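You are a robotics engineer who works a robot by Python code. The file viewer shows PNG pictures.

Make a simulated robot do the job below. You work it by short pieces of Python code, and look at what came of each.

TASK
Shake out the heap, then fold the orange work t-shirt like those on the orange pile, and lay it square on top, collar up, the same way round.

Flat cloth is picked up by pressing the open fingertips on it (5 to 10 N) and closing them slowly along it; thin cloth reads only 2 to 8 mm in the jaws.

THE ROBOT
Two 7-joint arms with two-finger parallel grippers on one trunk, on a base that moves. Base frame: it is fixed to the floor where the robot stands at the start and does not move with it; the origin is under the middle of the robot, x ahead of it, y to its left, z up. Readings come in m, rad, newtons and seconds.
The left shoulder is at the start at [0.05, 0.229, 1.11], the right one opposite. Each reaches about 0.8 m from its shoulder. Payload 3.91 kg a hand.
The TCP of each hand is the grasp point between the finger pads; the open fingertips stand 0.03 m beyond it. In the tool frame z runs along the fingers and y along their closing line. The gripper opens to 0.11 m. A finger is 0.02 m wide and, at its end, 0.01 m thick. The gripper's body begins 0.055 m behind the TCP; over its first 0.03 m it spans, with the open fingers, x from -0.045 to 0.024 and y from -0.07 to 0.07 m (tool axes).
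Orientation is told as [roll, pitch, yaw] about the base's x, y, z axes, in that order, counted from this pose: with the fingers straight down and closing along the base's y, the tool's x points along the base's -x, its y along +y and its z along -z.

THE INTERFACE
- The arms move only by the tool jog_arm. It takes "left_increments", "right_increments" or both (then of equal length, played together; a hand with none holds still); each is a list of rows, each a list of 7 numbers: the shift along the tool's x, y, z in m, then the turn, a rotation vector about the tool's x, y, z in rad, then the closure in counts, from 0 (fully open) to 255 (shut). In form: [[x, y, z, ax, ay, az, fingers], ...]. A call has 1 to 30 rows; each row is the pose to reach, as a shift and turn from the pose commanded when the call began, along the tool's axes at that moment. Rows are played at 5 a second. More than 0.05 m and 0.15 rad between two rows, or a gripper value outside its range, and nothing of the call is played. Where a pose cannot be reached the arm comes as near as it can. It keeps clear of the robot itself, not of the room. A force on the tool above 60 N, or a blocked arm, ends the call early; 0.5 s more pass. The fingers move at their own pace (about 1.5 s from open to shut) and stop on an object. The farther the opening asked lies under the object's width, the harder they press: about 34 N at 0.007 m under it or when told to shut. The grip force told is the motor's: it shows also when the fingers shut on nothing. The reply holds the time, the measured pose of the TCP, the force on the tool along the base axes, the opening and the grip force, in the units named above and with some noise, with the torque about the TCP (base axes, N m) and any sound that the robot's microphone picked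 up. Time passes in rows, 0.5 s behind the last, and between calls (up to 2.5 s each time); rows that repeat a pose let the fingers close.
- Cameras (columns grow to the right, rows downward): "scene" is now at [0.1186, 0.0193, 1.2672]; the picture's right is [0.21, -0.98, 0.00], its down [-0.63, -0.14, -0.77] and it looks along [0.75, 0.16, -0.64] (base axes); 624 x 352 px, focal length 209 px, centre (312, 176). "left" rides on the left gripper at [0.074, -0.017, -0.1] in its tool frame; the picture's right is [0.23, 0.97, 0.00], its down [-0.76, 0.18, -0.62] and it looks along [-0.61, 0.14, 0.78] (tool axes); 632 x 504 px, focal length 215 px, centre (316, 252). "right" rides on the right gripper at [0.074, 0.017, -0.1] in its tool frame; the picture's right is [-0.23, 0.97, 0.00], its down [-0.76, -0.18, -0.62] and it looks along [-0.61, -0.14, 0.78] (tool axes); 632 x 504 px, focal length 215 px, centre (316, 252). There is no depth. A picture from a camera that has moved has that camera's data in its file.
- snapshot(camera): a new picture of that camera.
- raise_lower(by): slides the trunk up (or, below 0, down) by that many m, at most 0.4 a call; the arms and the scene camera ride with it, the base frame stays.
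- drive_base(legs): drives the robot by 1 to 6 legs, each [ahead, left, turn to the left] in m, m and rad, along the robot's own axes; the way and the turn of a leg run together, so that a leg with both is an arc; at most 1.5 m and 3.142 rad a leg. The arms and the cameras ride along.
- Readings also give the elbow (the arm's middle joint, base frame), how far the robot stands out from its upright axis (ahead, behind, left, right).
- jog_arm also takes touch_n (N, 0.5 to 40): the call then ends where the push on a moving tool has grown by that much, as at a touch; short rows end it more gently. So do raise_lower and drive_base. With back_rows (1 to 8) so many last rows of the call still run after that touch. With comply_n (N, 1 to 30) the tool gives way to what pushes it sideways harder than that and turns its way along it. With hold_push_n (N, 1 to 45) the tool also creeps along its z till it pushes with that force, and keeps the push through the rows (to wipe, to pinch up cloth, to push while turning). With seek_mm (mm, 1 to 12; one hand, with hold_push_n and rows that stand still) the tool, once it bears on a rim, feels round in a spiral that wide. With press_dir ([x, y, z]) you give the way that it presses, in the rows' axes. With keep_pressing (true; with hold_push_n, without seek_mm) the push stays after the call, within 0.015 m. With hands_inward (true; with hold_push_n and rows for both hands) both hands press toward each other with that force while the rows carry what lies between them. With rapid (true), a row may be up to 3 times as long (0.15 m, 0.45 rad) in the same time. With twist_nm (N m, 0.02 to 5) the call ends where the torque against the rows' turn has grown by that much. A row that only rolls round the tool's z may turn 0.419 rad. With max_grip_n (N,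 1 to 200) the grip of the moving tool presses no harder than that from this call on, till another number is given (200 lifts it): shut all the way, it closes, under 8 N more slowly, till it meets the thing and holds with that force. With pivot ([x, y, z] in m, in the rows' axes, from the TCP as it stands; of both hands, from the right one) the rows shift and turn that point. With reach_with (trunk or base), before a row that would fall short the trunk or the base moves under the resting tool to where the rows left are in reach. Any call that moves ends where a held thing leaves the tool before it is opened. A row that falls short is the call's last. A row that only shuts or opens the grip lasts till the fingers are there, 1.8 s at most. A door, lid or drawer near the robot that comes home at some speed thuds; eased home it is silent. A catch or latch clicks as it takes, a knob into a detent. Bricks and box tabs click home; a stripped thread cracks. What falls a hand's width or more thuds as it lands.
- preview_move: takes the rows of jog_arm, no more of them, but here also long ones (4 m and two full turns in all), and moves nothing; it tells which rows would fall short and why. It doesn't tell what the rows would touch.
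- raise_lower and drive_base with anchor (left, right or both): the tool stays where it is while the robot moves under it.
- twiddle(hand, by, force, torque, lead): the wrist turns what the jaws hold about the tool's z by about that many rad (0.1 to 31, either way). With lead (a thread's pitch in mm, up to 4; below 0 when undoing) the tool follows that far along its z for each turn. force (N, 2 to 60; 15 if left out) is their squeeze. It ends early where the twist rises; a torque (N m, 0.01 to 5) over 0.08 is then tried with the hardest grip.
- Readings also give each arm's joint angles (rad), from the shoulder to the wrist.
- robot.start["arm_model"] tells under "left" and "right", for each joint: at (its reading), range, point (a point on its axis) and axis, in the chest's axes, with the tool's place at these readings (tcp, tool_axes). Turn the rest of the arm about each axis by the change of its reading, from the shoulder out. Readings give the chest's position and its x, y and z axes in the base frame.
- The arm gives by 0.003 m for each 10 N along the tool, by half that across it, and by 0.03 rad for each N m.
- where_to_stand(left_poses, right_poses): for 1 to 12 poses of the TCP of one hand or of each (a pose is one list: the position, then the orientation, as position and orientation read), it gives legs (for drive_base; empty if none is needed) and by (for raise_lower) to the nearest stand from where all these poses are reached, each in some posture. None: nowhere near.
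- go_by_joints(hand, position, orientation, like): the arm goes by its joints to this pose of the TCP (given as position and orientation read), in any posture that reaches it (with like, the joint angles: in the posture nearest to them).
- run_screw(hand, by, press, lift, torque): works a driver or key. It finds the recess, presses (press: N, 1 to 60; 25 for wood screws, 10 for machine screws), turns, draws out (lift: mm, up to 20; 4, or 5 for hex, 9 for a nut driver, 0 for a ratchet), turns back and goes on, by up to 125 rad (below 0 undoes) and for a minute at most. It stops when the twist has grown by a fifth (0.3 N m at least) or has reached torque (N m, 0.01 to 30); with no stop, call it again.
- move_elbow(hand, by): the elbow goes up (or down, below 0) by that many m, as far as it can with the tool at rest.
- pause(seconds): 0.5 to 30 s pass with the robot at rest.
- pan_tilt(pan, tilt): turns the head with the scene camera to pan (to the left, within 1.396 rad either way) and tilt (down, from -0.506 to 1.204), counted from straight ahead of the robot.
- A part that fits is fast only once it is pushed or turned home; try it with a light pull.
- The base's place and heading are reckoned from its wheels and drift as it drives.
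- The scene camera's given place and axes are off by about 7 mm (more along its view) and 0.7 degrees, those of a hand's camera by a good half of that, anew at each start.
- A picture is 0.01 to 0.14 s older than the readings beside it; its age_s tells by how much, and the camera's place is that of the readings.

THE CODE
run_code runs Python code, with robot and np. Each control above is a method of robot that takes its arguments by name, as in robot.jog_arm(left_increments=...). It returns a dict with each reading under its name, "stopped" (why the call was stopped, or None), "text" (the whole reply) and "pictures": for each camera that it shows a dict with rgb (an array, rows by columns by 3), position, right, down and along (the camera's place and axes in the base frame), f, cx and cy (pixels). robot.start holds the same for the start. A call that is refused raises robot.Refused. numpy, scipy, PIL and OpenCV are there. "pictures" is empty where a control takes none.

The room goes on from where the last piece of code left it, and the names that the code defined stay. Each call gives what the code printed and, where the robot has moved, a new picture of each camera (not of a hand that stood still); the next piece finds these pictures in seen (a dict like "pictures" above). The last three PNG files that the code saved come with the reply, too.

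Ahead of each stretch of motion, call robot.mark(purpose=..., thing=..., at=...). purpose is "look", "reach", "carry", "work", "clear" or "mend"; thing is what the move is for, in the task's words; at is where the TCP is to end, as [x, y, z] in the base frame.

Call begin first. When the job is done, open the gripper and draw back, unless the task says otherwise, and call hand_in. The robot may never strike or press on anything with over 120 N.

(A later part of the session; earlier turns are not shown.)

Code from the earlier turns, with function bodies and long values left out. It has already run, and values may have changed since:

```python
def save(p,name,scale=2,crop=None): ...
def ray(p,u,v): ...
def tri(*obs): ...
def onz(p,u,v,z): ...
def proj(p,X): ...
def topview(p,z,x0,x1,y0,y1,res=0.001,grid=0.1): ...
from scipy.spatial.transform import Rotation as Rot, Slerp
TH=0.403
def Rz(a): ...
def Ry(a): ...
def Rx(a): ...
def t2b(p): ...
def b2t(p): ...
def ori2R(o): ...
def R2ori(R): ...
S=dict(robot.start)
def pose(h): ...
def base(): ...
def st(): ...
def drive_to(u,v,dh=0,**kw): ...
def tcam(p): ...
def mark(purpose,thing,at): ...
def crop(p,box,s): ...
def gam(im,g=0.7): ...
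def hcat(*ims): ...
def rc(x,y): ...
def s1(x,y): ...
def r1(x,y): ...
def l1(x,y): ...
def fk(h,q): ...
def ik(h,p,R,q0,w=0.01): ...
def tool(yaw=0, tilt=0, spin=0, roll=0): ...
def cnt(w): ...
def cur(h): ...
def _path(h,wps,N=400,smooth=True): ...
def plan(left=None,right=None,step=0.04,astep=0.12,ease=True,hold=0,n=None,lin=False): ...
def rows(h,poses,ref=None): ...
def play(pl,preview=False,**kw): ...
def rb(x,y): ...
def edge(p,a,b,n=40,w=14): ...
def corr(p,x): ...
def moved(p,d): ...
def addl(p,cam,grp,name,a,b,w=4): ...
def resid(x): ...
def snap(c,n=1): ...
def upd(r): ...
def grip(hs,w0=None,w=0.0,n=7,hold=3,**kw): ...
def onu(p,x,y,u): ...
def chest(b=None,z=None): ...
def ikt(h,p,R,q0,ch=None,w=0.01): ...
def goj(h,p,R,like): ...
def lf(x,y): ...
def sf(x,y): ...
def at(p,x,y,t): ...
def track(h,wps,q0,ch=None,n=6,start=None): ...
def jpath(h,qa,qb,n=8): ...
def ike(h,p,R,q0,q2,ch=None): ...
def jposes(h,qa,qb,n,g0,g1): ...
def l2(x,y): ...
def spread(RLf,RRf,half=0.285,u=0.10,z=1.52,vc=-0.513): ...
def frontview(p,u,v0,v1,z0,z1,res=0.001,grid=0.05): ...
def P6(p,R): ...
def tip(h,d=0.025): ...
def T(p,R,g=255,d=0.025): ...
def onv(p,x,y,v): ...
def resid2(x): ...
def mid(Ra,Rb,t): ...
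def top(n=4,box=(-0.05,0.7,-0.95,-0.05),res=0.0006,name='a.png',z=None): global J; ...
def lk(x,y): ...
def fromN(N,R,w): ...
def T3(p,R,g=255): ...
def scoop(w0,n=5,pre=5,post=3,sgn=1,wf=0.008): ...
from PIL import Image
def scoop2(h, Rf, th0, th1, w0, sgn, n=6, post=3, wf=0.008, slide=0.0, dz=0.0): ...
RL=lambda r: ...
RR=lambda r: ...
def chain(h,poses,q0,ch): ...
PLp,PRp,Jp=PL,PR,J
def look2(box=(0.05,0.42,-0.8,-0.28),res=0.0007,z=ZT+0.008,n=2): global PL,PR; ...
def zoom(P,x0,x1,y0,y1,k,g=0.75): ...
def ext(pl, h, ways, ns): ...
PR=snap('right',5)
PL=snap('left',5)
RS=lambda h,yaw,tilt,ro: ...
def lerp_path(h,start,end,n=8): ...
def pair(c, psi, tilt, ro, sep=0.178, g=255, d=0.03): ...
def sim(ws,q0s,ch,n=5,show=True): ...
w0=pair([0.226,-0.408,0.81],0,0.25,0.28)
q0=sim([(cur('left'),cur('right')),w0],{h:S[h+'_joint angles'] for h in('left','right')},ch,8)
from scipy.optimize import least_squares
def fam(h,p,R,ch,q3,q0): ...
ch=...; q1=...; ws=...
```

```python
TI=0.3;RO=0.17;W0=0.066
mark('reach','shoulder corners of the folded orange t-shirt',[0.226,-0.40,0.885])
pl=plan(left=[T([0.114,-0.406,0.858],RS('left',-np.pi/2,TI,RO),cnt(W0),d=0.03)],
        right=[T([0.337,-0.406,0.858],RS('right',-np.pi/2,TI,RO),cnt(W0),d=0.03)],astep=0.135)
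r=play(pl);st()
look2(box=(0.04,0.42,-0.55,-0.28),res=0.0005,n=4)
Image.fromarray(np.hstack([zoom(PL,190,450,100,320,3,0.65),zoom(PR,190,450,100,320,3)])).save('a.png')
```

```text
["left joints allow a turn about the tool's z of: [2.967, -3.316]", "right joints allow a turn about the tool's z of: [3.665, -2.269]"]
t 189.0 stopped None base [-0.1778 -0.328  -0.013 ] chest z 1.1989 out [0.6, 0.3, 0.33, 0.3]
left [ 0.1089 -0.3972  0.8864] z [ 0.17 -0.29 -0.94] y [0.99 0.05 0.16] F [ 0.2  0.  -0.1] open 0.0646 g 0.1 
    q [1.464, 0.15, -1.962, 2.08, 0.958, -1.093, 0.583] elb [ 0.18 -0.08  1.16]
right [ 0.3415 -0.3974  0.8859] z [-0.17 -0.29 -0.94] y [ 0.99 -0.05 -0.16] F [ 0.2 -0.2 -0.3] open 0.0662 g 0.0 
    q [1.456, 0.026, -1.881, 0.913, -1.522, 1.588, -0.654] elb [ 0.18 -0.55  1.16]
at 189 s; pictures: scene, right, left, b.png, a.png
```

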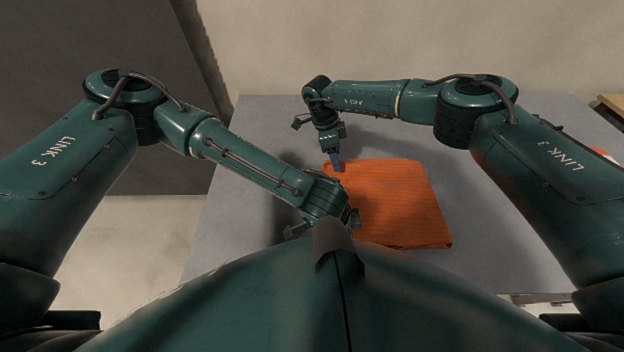

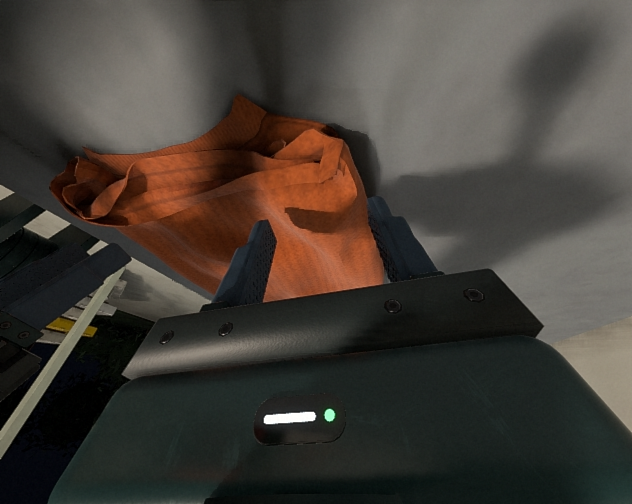

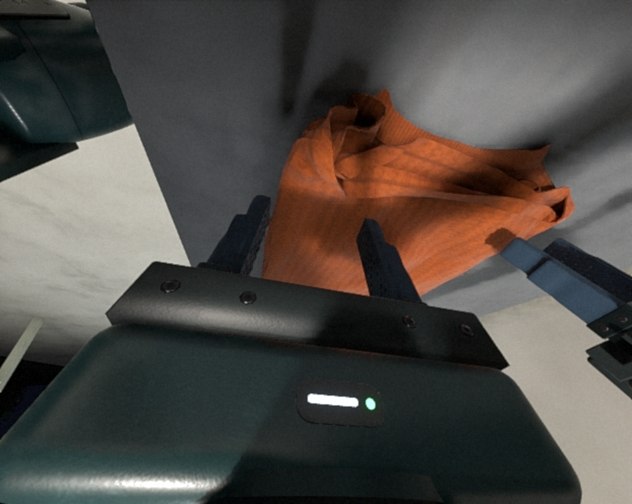

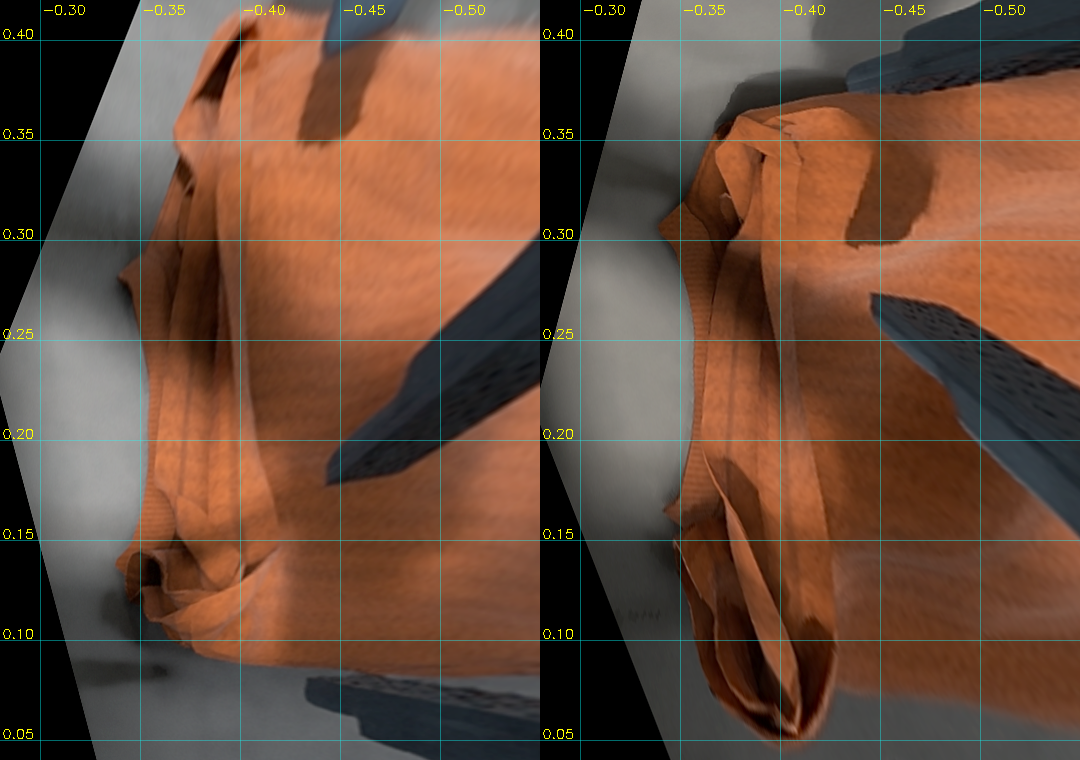

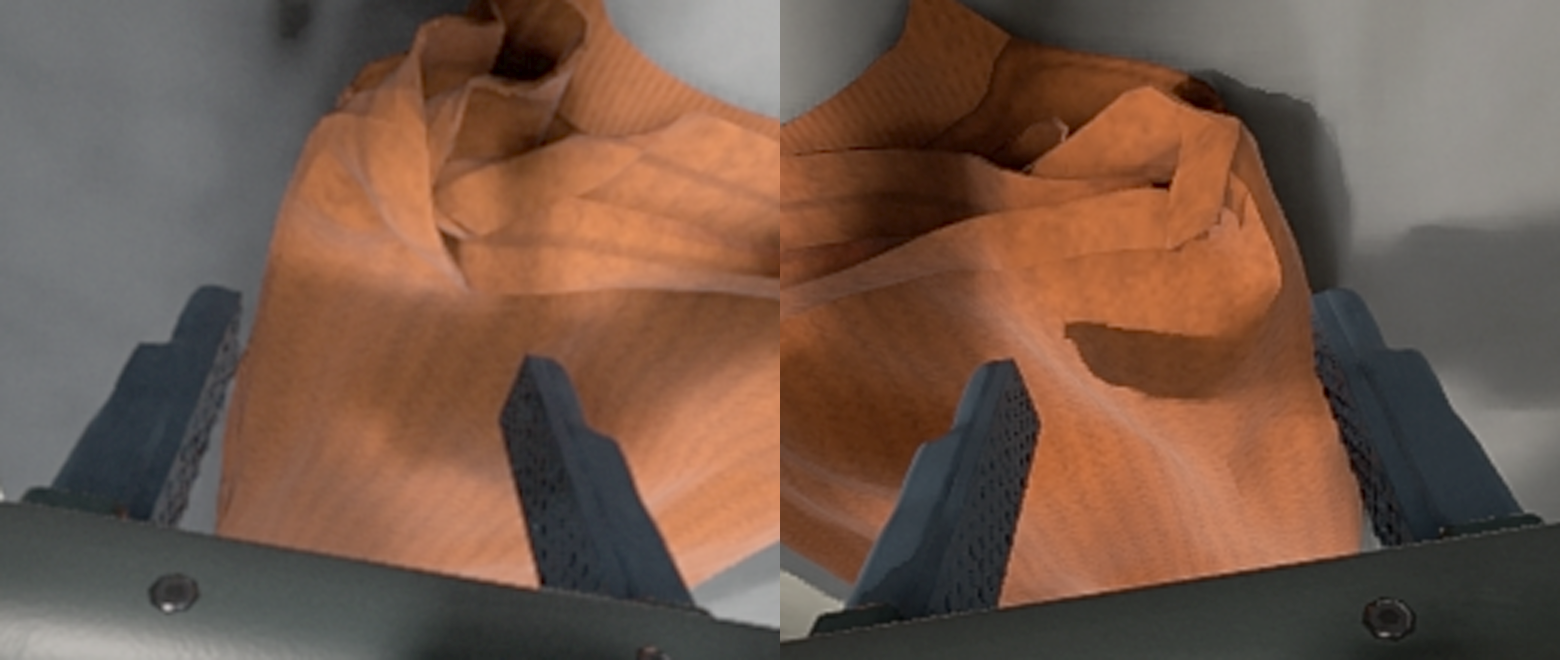

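```python
Image.fromarray(zoom(PR,35,200,130,260,7,0.6)[::-1,::-1].copy()).save('a.png')
Image.fromarray(zoom(PL,270,590,75,250,4,0.65)[::-1,::-1].copy()).save('b.png')
Image.fromarray(zoom(PR,35,390,85,260,4,0.7)[::-1,::-1].copy()).save('c.png')
print(PL['position'],PR['position'])
print(tri((PL,386,90),(PR,83,147)))
print(tri((PL,549,144),(PR,238,96)))
```

```text
[ 0.0733 -0.2992  0.9563] [ 0.3793 -0.2994  0.9544]
(array([ 0.1448, -0.3435,  0.7992]), [0.0020423350450897403, 0.002042335045089586])
(array([ 0.2999, -0.3427,  0.8002]), [0.0003205730492880116, 0.00032057304928783287])
at 189 s; pictures: a.png, b.png, c.png
```

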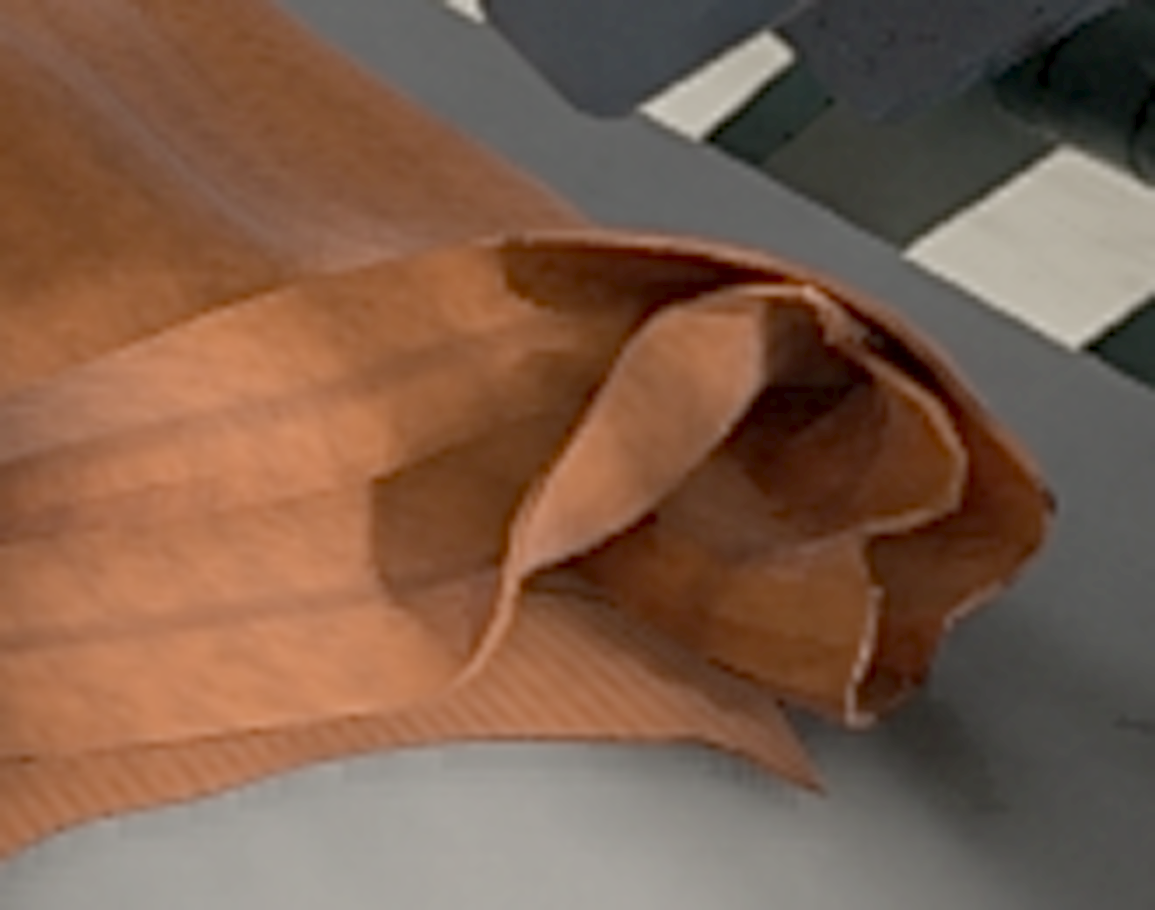

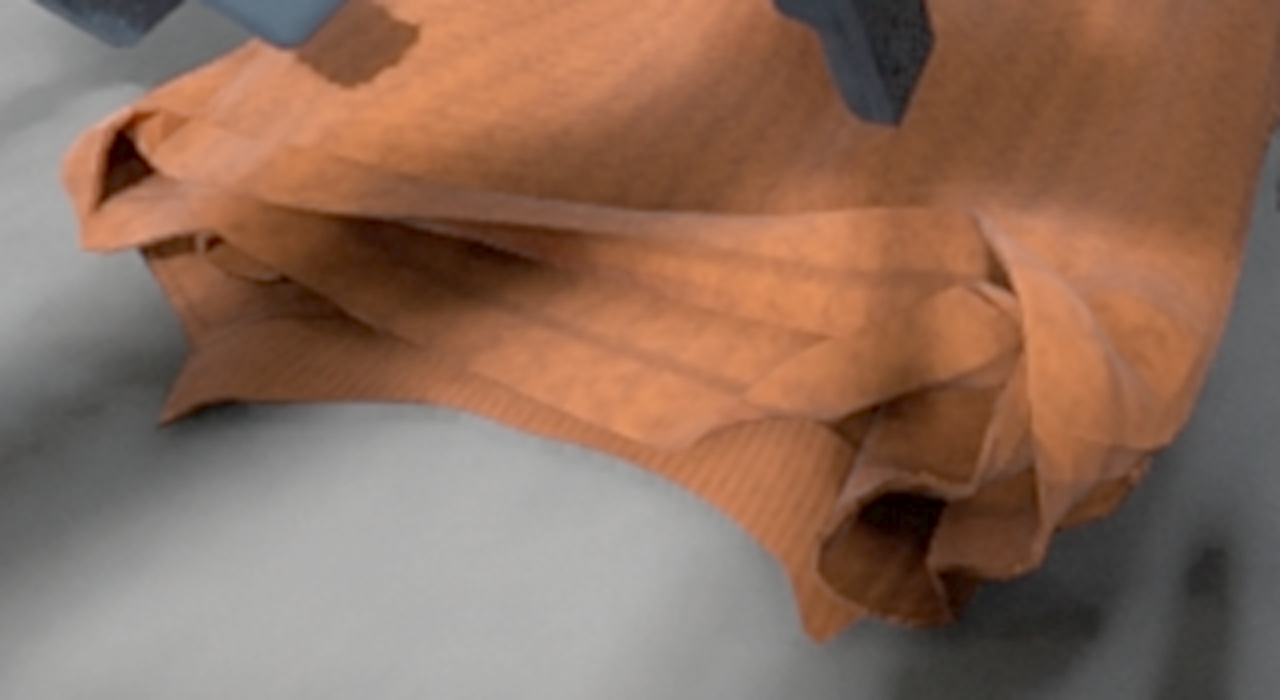

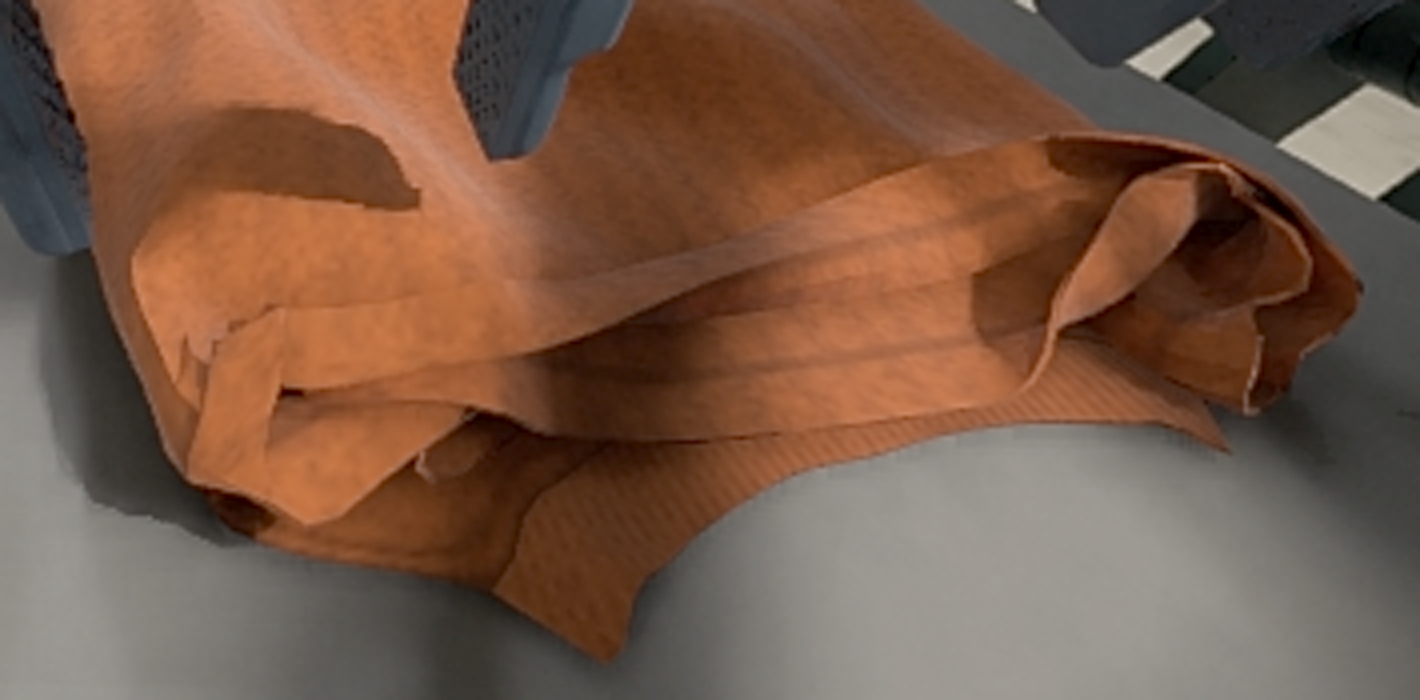

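```python
mark('reach','shoulder corners of the folded orange t-shirt',[0.227,-0.40,0.842])
bias={h:np.array(S[h+'_moment']) for h in('left','right')}
pl=plan(left=[T([0.1115,-0.408,0.819],RS('left',-np.pi/2,TI,RO),cnt(0.067),d=0.03)],
        right=[T([0.3435,-0.408,0.819],RS('right',-np.pi/2,TI,RO),cnt(0.069),d=0.03)],step=0.013)
r=play(pl)
r=upd(robot.jog_arm(left_increments=[[0,0,0,0,0,0,cnt(0.067)]]*4,right_increments=[[0,0,0,0,0,0,cnt(0.069)]]*4,hold_push_n=7))
st()
for h in('left','right'):
    print(h,tip(h,0.03),Rz(TH).T@(np.array(S[h+'_moment'])-bias[h]))
PL=snap('left',3);PR=snap('right',3)
Image.fromarray(np.hstack([zoom(PL,190,450,100,320,3,0.65),zoom(PR,190,450,100,320,3)])).save('a.png')
```

```text
["left joints allow a turn about the tool's z of: [4.538, -3.316]", "right joints allow a turn about the tool's z of: [3.665, -2.269]"]
t 191.7 stopped None base [-0.1778 -0.328  -0.013 ] chest z 1.1992 out [0.61, 0.3, 0.32, 0.3]
left [ 0.1075 -0.4017  0.8383] z [ 0.17 -0.29 -0.94] y [0.99 0.05 0.16] F [0.1 0.2 0.2] open 0.0677 g 0.0 
    q [1.358, 0.12, -2.032, 1.983, 0.845, -1.045, 0.585] elb [ 0.17 -0.08  1.12]
right [ 0.3481 -0.401   0.8427] z [-0.16 -0.3  -0.94] y [ 0.99 -0.06 -0.15] F [0.6 0.4 6.8] open 0.0691 g 0.0 
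    q [1.367, -0.035, -1.913, 0.759, -1.559, 1.527, -0.721] elb [ 0.17 -0.53  1.13]
left [ 0.1124 -0.4105  0.81  ] [-0.0131 -0.0053  0.02  ]
right [ 0.3432 -0.4098  0.8145] [ 0.0475 -0.1181  0.    ]
at 192 s; pictures: scene, right, left, a.png
```

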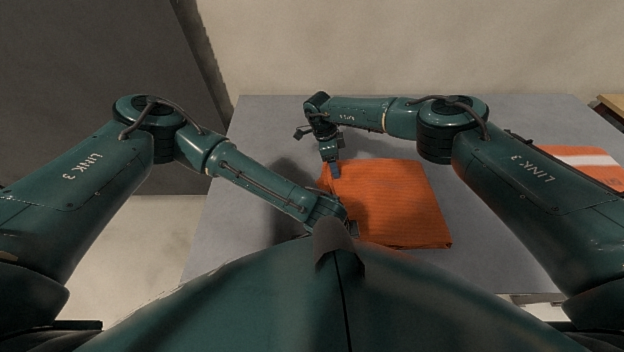

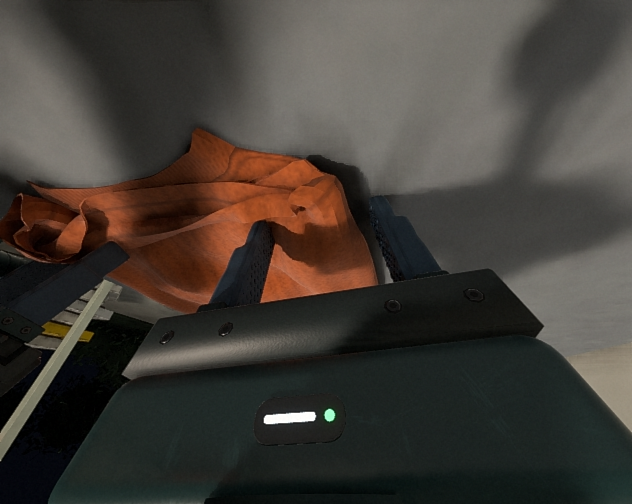

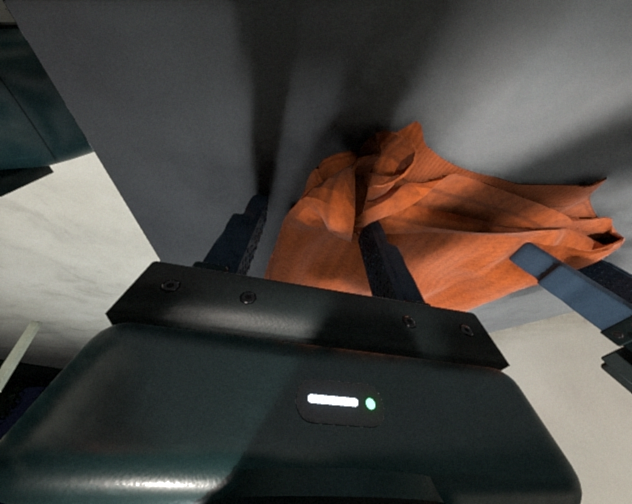

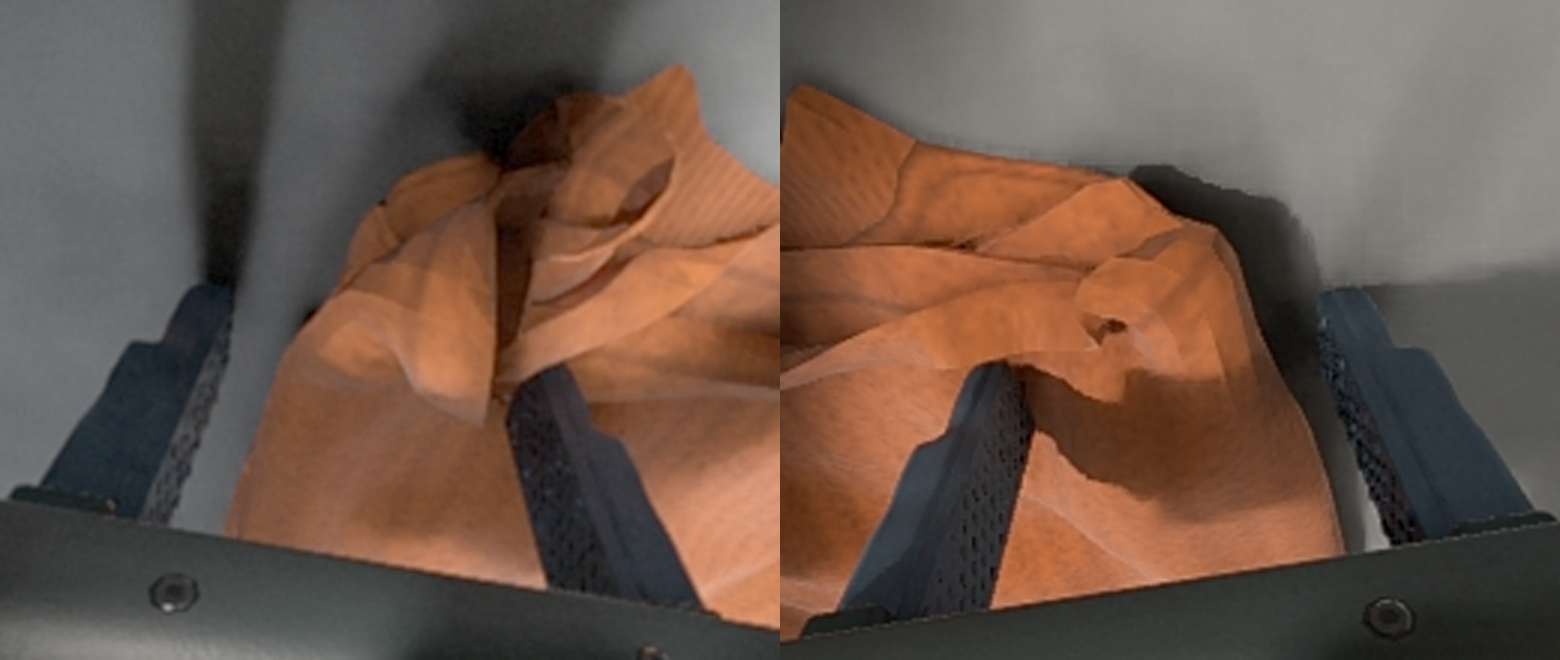

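```python
r=upd(robot.jog_arm(left_increments=[[0,0,0,0,0,0,cnt(0.067)]]*3,hold_push_n=7))
st()
for h in('left','right'):
    print(h,tip(h,0.03),Rz(TH).T@(np.array(S[h+'_moment'])-bias[h]))
```

```text
t 192.5 stopped None base [-0.1777 -0.3279 -0.011 ] chest z 1.1993 out [0.61, 0.3, 0.32, 0.3]
left [ 0.1081 -0.4025  0.8368] z [ 0.16 -0.29 -0.94] y [0.99 0.05 0.16] F [-0.4  3.6  7.9] open 0.0673 g 0.0 
    q [1.354, 0.117, -2.032, 1.974, 0.848, -1.04, 0.576] elb [ 0.17 -0.08  1.12]
right [ 0.3481 -0.401   0.8427] z [-0.16 -0.3  -0.94] y [ 0.99 -0.05 -0.15] F [0.7 0.3 6.2] open 0.0691 g 0.0 
    q [1.367, -0.035, -1.913, 0.757, -1.559, 1.525, -0.721] elb [ 0.17 -0.53  1.13]
left [ 0.113  -0.4112  0.8085] [ 0.0652  0.2549 -0.06  ]
right [ 0.3433 -0.4098  0.8145] [ 0.0712 -0.1391  0.02  ]
at 193 s; pictures: scene
```

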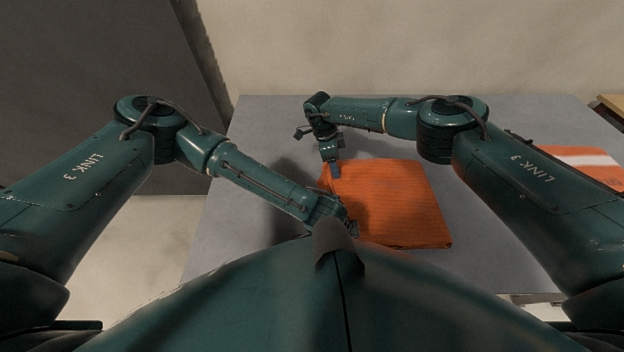

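```python
def scoop3(h,Rf,ro0,t1,cap,w0,sgn,n=7,post=4,wf=0.015,dz=0.0):
    p0,Rc=cur(h)
    pin=p0+Rc@np.array([0,sgn*w0/2,0.03]); pout=p0+Rc@np.array([0.01,-sgn*(w0/2+0.008),0.03])
    t0=(w0+0.008)*np.sin(ro0);out=[]
    for i in range(n+1):
        s=(i+1)/(n+1);w=w0+(wf-w0)*s
        ro=min(cap,np.arcsin((t0+(t1-t0)*s)/(w+0.008)));R=Rf(ro)
        p=pin-R@np.array([0,sgn*w/2,0.03])
        p[2]=pout[2]+dz-(R@np.array([0.01,-sgn*(w/2+0.008),0.03]))[2]
        out.append((p,R,cnt(w) if i<n else 255.))
    return out+[out[-1]]*post
pl={'left':scoop3('left',lambda ro:RS('left',-np.pi/2,TI,ro),RO,0.008,0.31,0.0673,+1,dz=-0.0002),
    'right':scoop3('right',lambda ro:RS('right',-np.pi/2,TI,ro),RO,0.0095,0.35,0.0691,-1,dz=-0.0004)}
r=play(pl,preview=True)
if 'every row' in r['text']:
    mark('reach','shoulder corners of the folded orange t-shirt',[0.226,-0.402,0.838])
    r=play(pl);st()
    for h in('left','right'):
        print(h,tip(h,0.03),Rz(TH).T@(np.array(S[h+'_moment'])-bias[h]))
    PL=snap('left',3);PR=snap('right',3)
    Image.fromarray(np.hstack([zoom(PL,220,480,100,320,3,0.65),zoom(PR,160,420,100,320,3)])).save('a.png')
```

```text
12 rows: every row is in reach
["left joints allow a turn about the tool's z of: [4.363, -3.491]", "right joints allow a turn about the tool's z of: [3.84, -2.094]"]
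t 195.0 stopped None base [-0.1778 -0.328  -0.013 ] chest z 1.1993 out [0.62, 0.3, 0.31, 0.3]
left [ 0.1294 -0.4037  0.8362] z [ 0.31 -0.29 -0.91] y [0.95 0.1  0.3 ] F [-1.1  0.6 10.5] open 0.009 g 18.1 
    q [1.337, 0.101, -2.049, 1.969, 0.674, -1.127, 0.672] elb [ 0.17 -0.09  1.12]
right [ 0.3269 -0.4018  0.8408] z [-0.35 -0.28 -0.9 ] y [ 0.94 -0.1  -0.33] F [ 1.9 -0.8 11. ] open 0.0086 g 33.9 
    q [1.316, -0.094, -1.88, 0.585, -1.47, 1.665, -0.831] elb [ 0.16 -0.51  1.12]
left [ 0.1388 -0.4123  0.809 ] [ 0.0001 -0.0762  0.01  ]
right [ 0.3166 -0.4102  0.8139] [-0.0448  0.0734  0.02  ]
at 195 s; pictures: scene, right, left, a.png
```

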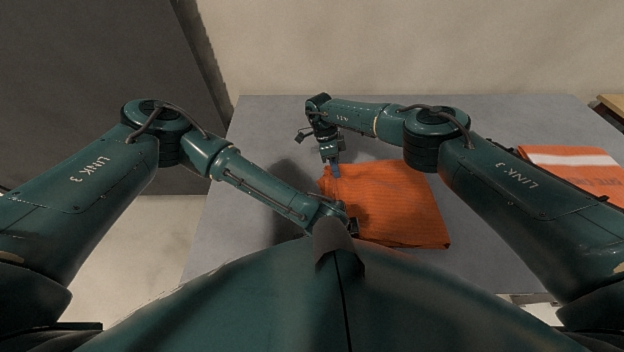

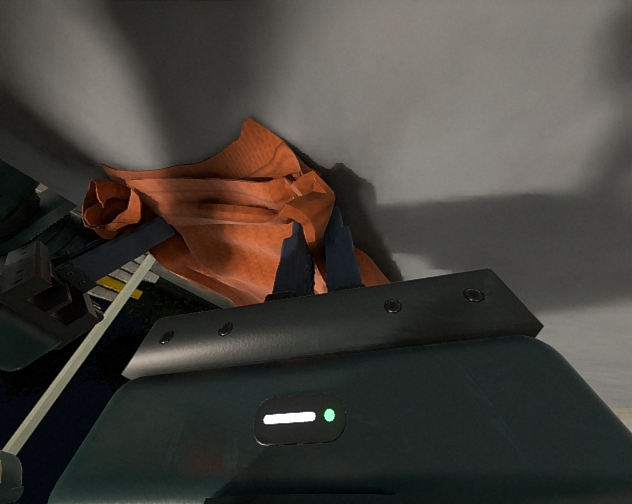

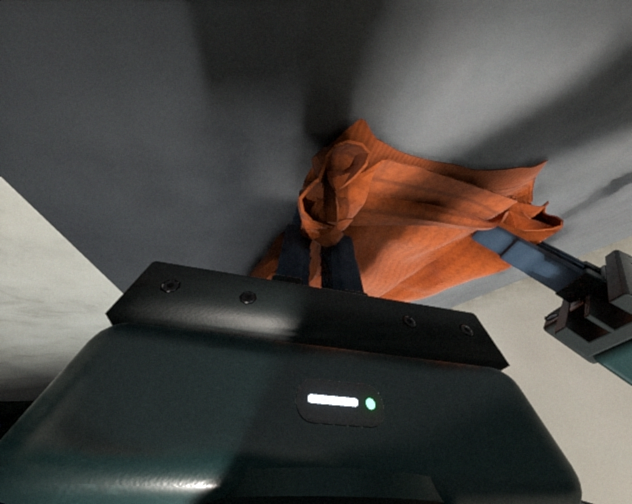

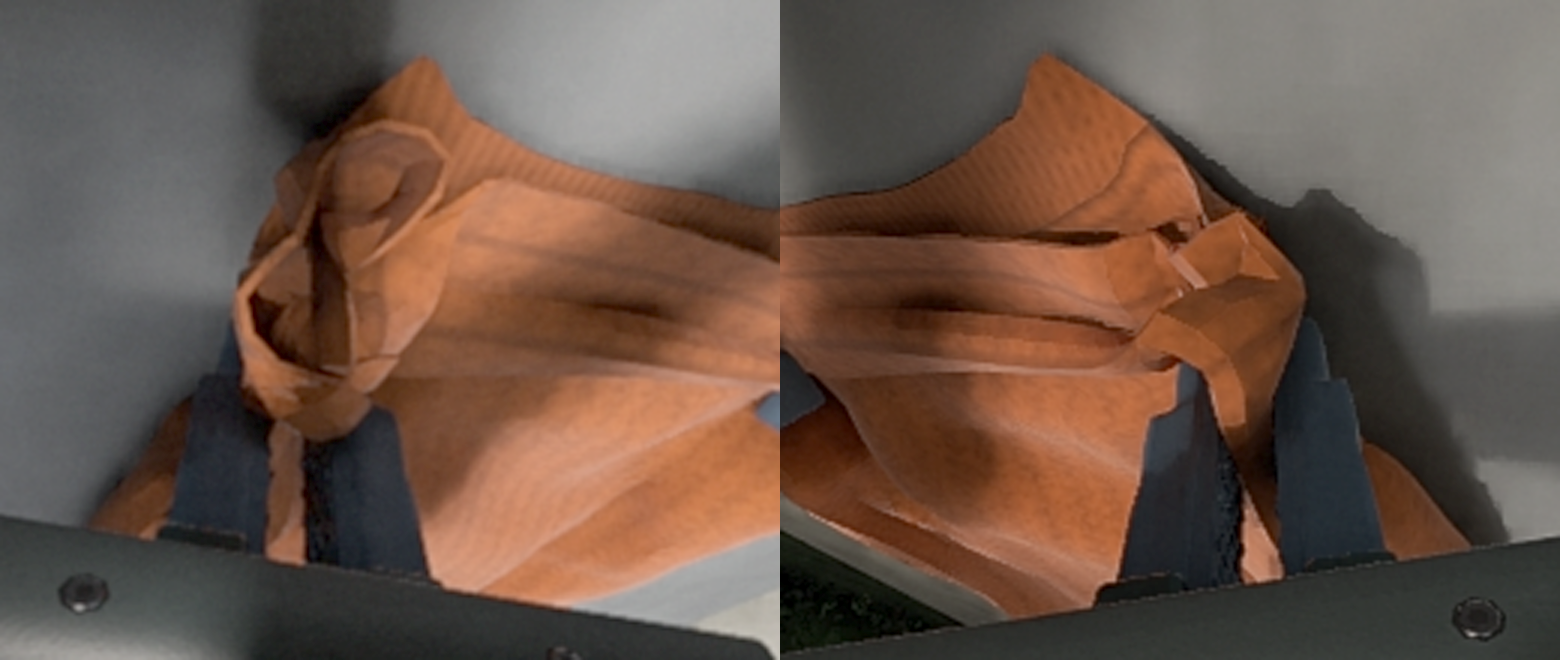

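```python
mark('carry','folded orange work t-shirt',[0.228,-0.41,0.915])
w1=pair([0.228,-0.412,0.885],0,0.12,0.28,sep=0.180)
pl=plan(left=[w1[0]],right=[w1[1]],step=0.016)
r=play(pl);st()
PL=snap('left',3);PR=snap('right',3)
Image.fromarray(np.hstack([zoom(PL,200,600,60,320,2,0.65),zoom(PR,40,440,60,320,2)])).save('a.png')
J=snap('scene',6);Image.fromarray(zoom(J,270,470,120,260,6)).save('b.png')
```

```text
["left joints allow a turn about the tool's z of: [3.665, -3.316]", "right joints allow a turn about the tool's z of: [3.665, -2.269]"]
t 196.8 stopped None base [-0.1778 -0.328  -0.013 ] chest z 1.199 out [0.61, 0.3, 0.3, 0.33]
left [ 0.1308 -0.4076  0.9086] z [ 0.27 -0.11 -0.96] y [0.96 0.03 0.27] F [ 0.6 -0.2 -0.5] open 0.0085 g 15.7 
    q [1.524, 0.012, -1.902, 1.977, 1.08, -1.314, 0.534] elb [ 0.18 -0.12  1.18]
right [ 0.3251 -0.4084  0.909 ] z [-0.28 -0.11 -0.95] y [ 0.96 -0.04 -0.28] F [-0.2 -0.6 -0.7] open 0.0081 g 32.1 
    q [1.463, 0.176, -1.77, 1.044, -1.412, 1.602, -0.698] elb [ 0.17 -0.6   1.16]
at 197 s; pictures: scene, right, left, a.png, b.png
```

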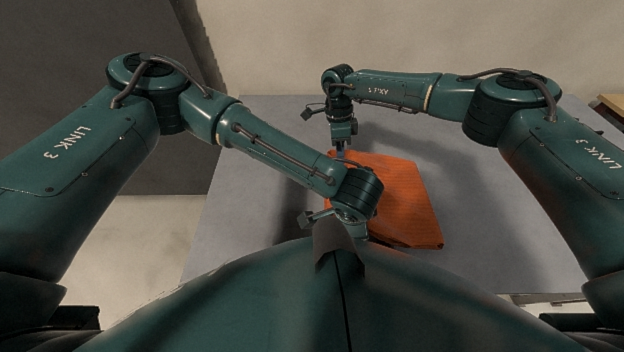

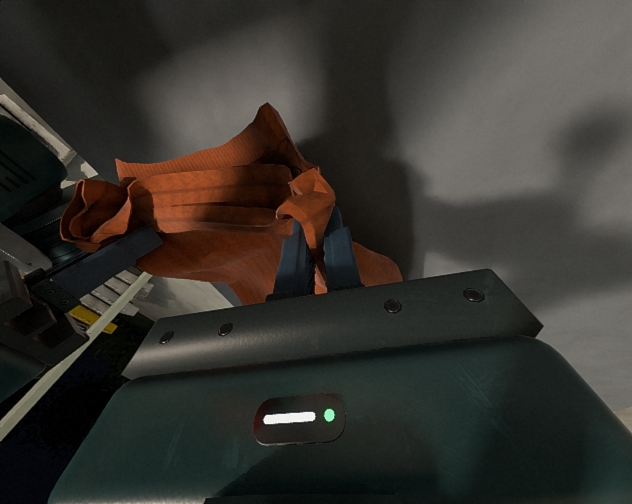

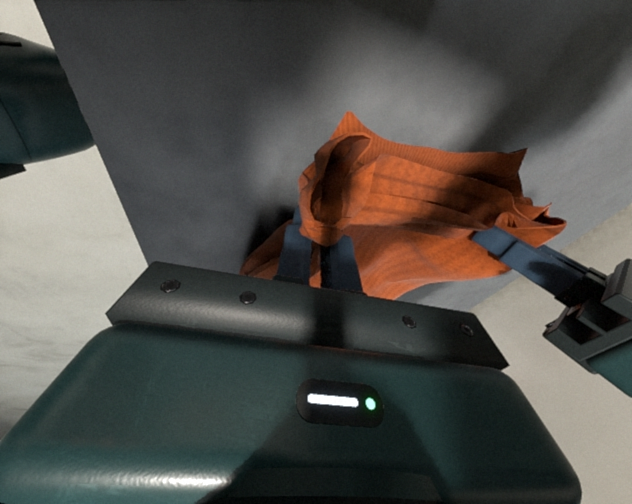

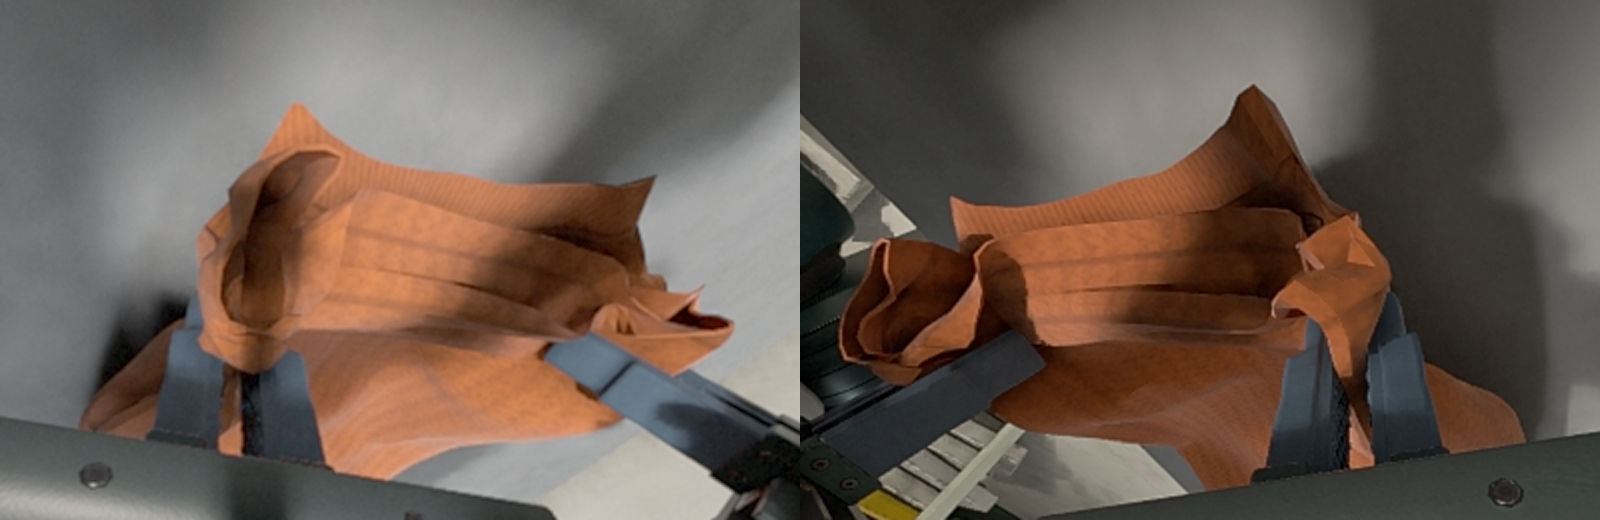

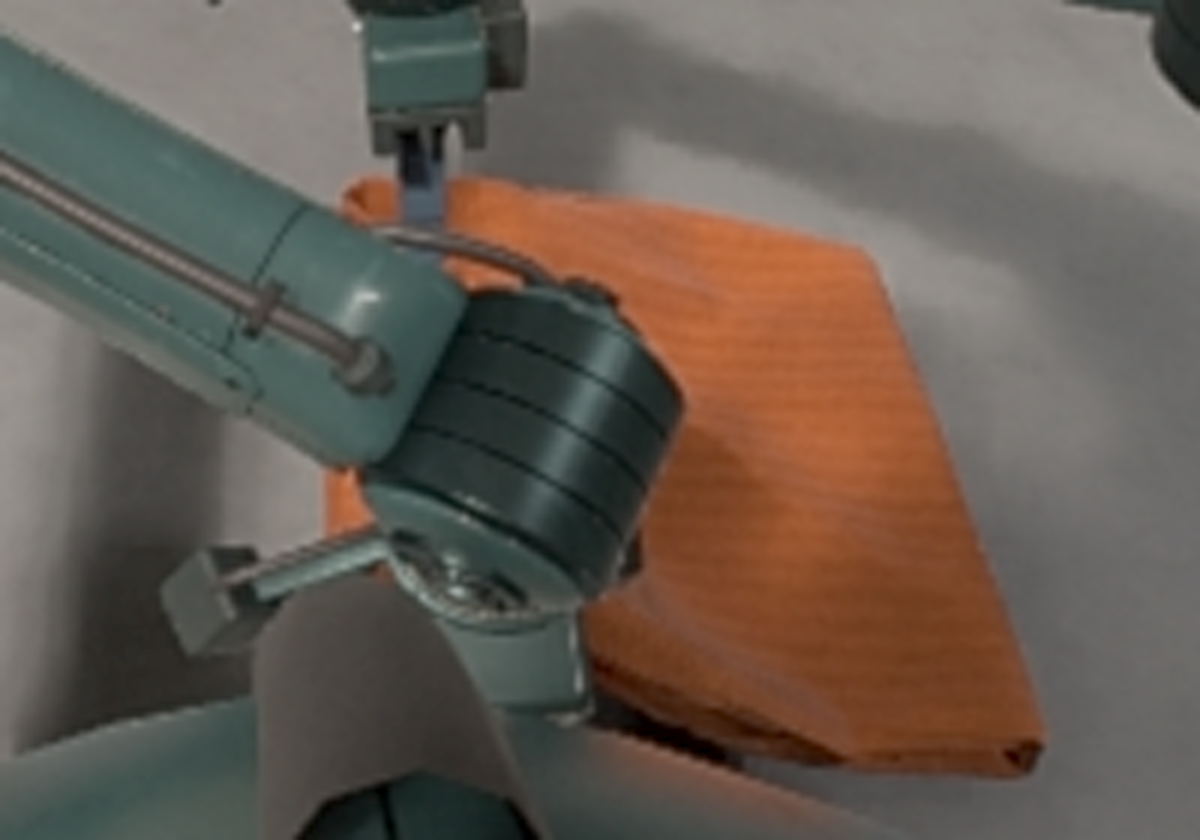

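```python
ims=[gam(topview(P,0.845,0.02,0.48,-1.34,-0.96,0.0008,0.05),0.8) for P in (PLp,PRp,Jp)]
Image.fromarray(np.hstack(ims)).save('a.png')
Image.fromarray(np.hstack([zoom(PLp,130,320,40,290,4,0.7),zoom(PRp,365,615,0,280,1000/280)[:1000]])).save('b.png')
print(PLp['position'],PRp['position'],Jp['position'])
```

```text
[ 0.0557 -0.8739  1.1317] [ 0.4255 -0.9018  1.1305] [-0.0654 -0.6612  1.3477]
at 197 s; pictures: a.png, b.png
```

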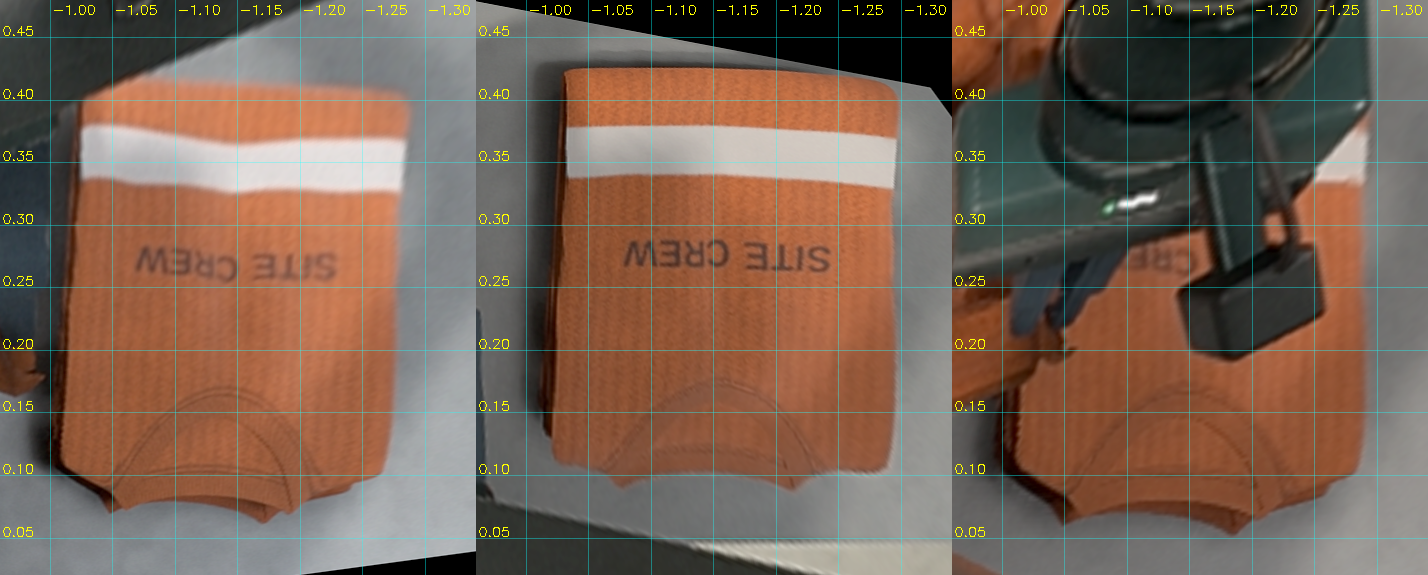

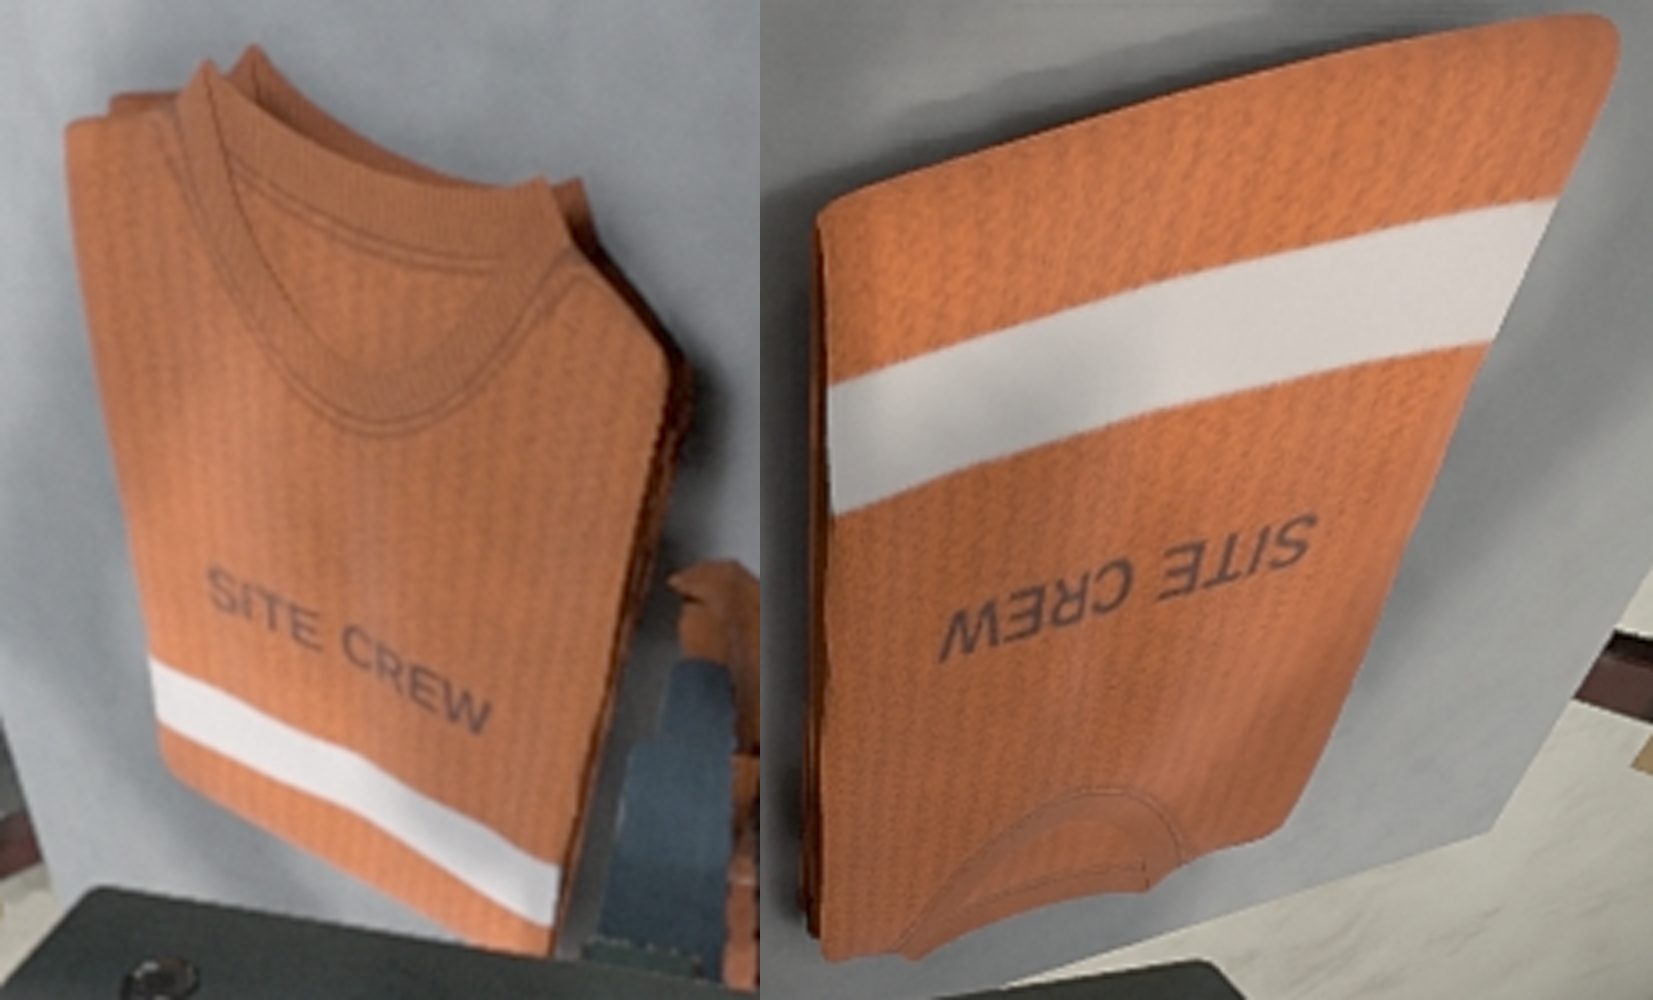

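```python
fl=lambda x,y:(PLp,130+x/4,40+y/4)
k=1000/280
fr=lambda x,y:(PRp,365+(x-760)/k,y/k)
pts={'neck L':((546,177),(915,961)),'neck R':((207,60),(1147,892)),'sh L':((668,362),(826,957)),'sh R':((68,128),(1281,830)),
 'neckline':((375,436),(1100,789)),'stripe near L':((557,868),(832,517)),'stripe far L':((553,927),(829,387)),'stripe near R':((149,657),(1491,341)),'stripe far R':((157,717),(1558,197)),
 'S':((212,572),(1316,520)),'W':((487,733),(940,660))}
PILE={}
for n_,(a,b) in pts.items():
    x,e=tri(fl(*a),fr(*b));PILE[n_]=x;print(n_,x.round(4),np.round(e,4))
for px in ((820,215),(1200,85),(1615,25)): print(onz(*fr(*px),0.835).round(3))
```

```text
neck L [ 0.0731 -1.0786  0.8267] [0.0062 0.0062]
neck R [ 0.0703 -1.2249  0.8247] [0.0073 0.0073]
sh L [ 0.1113 -1.019   0.8385] [0.006 0.006]
sh R [ 0.1035 -1.2848  0.8384] [0.0075 0.0075]
neckline [ 0.1756 -1.1537  0.8384] [0.0153 0.0153]
stripe near L [ 0.3384 -1.0291  0.8455] [0.0029 0.0029]
stripe far L [ 0.3789 -1.0284  0.8451] [0.0038 0.0038]
stripe near R [ 0.3301 -1.2875  0.8443] [0.0036 0.0036]
stripe far R [ 0.3701 -1.2917  0.8437] [0.0033 0.0033]
S [ 0.2736 -1.2529  0.829 ] [0.0052 0.0052]
W [ 0.2745 -1.0687  0.8534] [0.0039 0.0039]
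[ 0.422 -1.036  0.835]
[ 0.426 -1.158  0.835]
[ 0.411 -1.303  0.835]
at 197 s; pictures: none, as the robot has not moved
```

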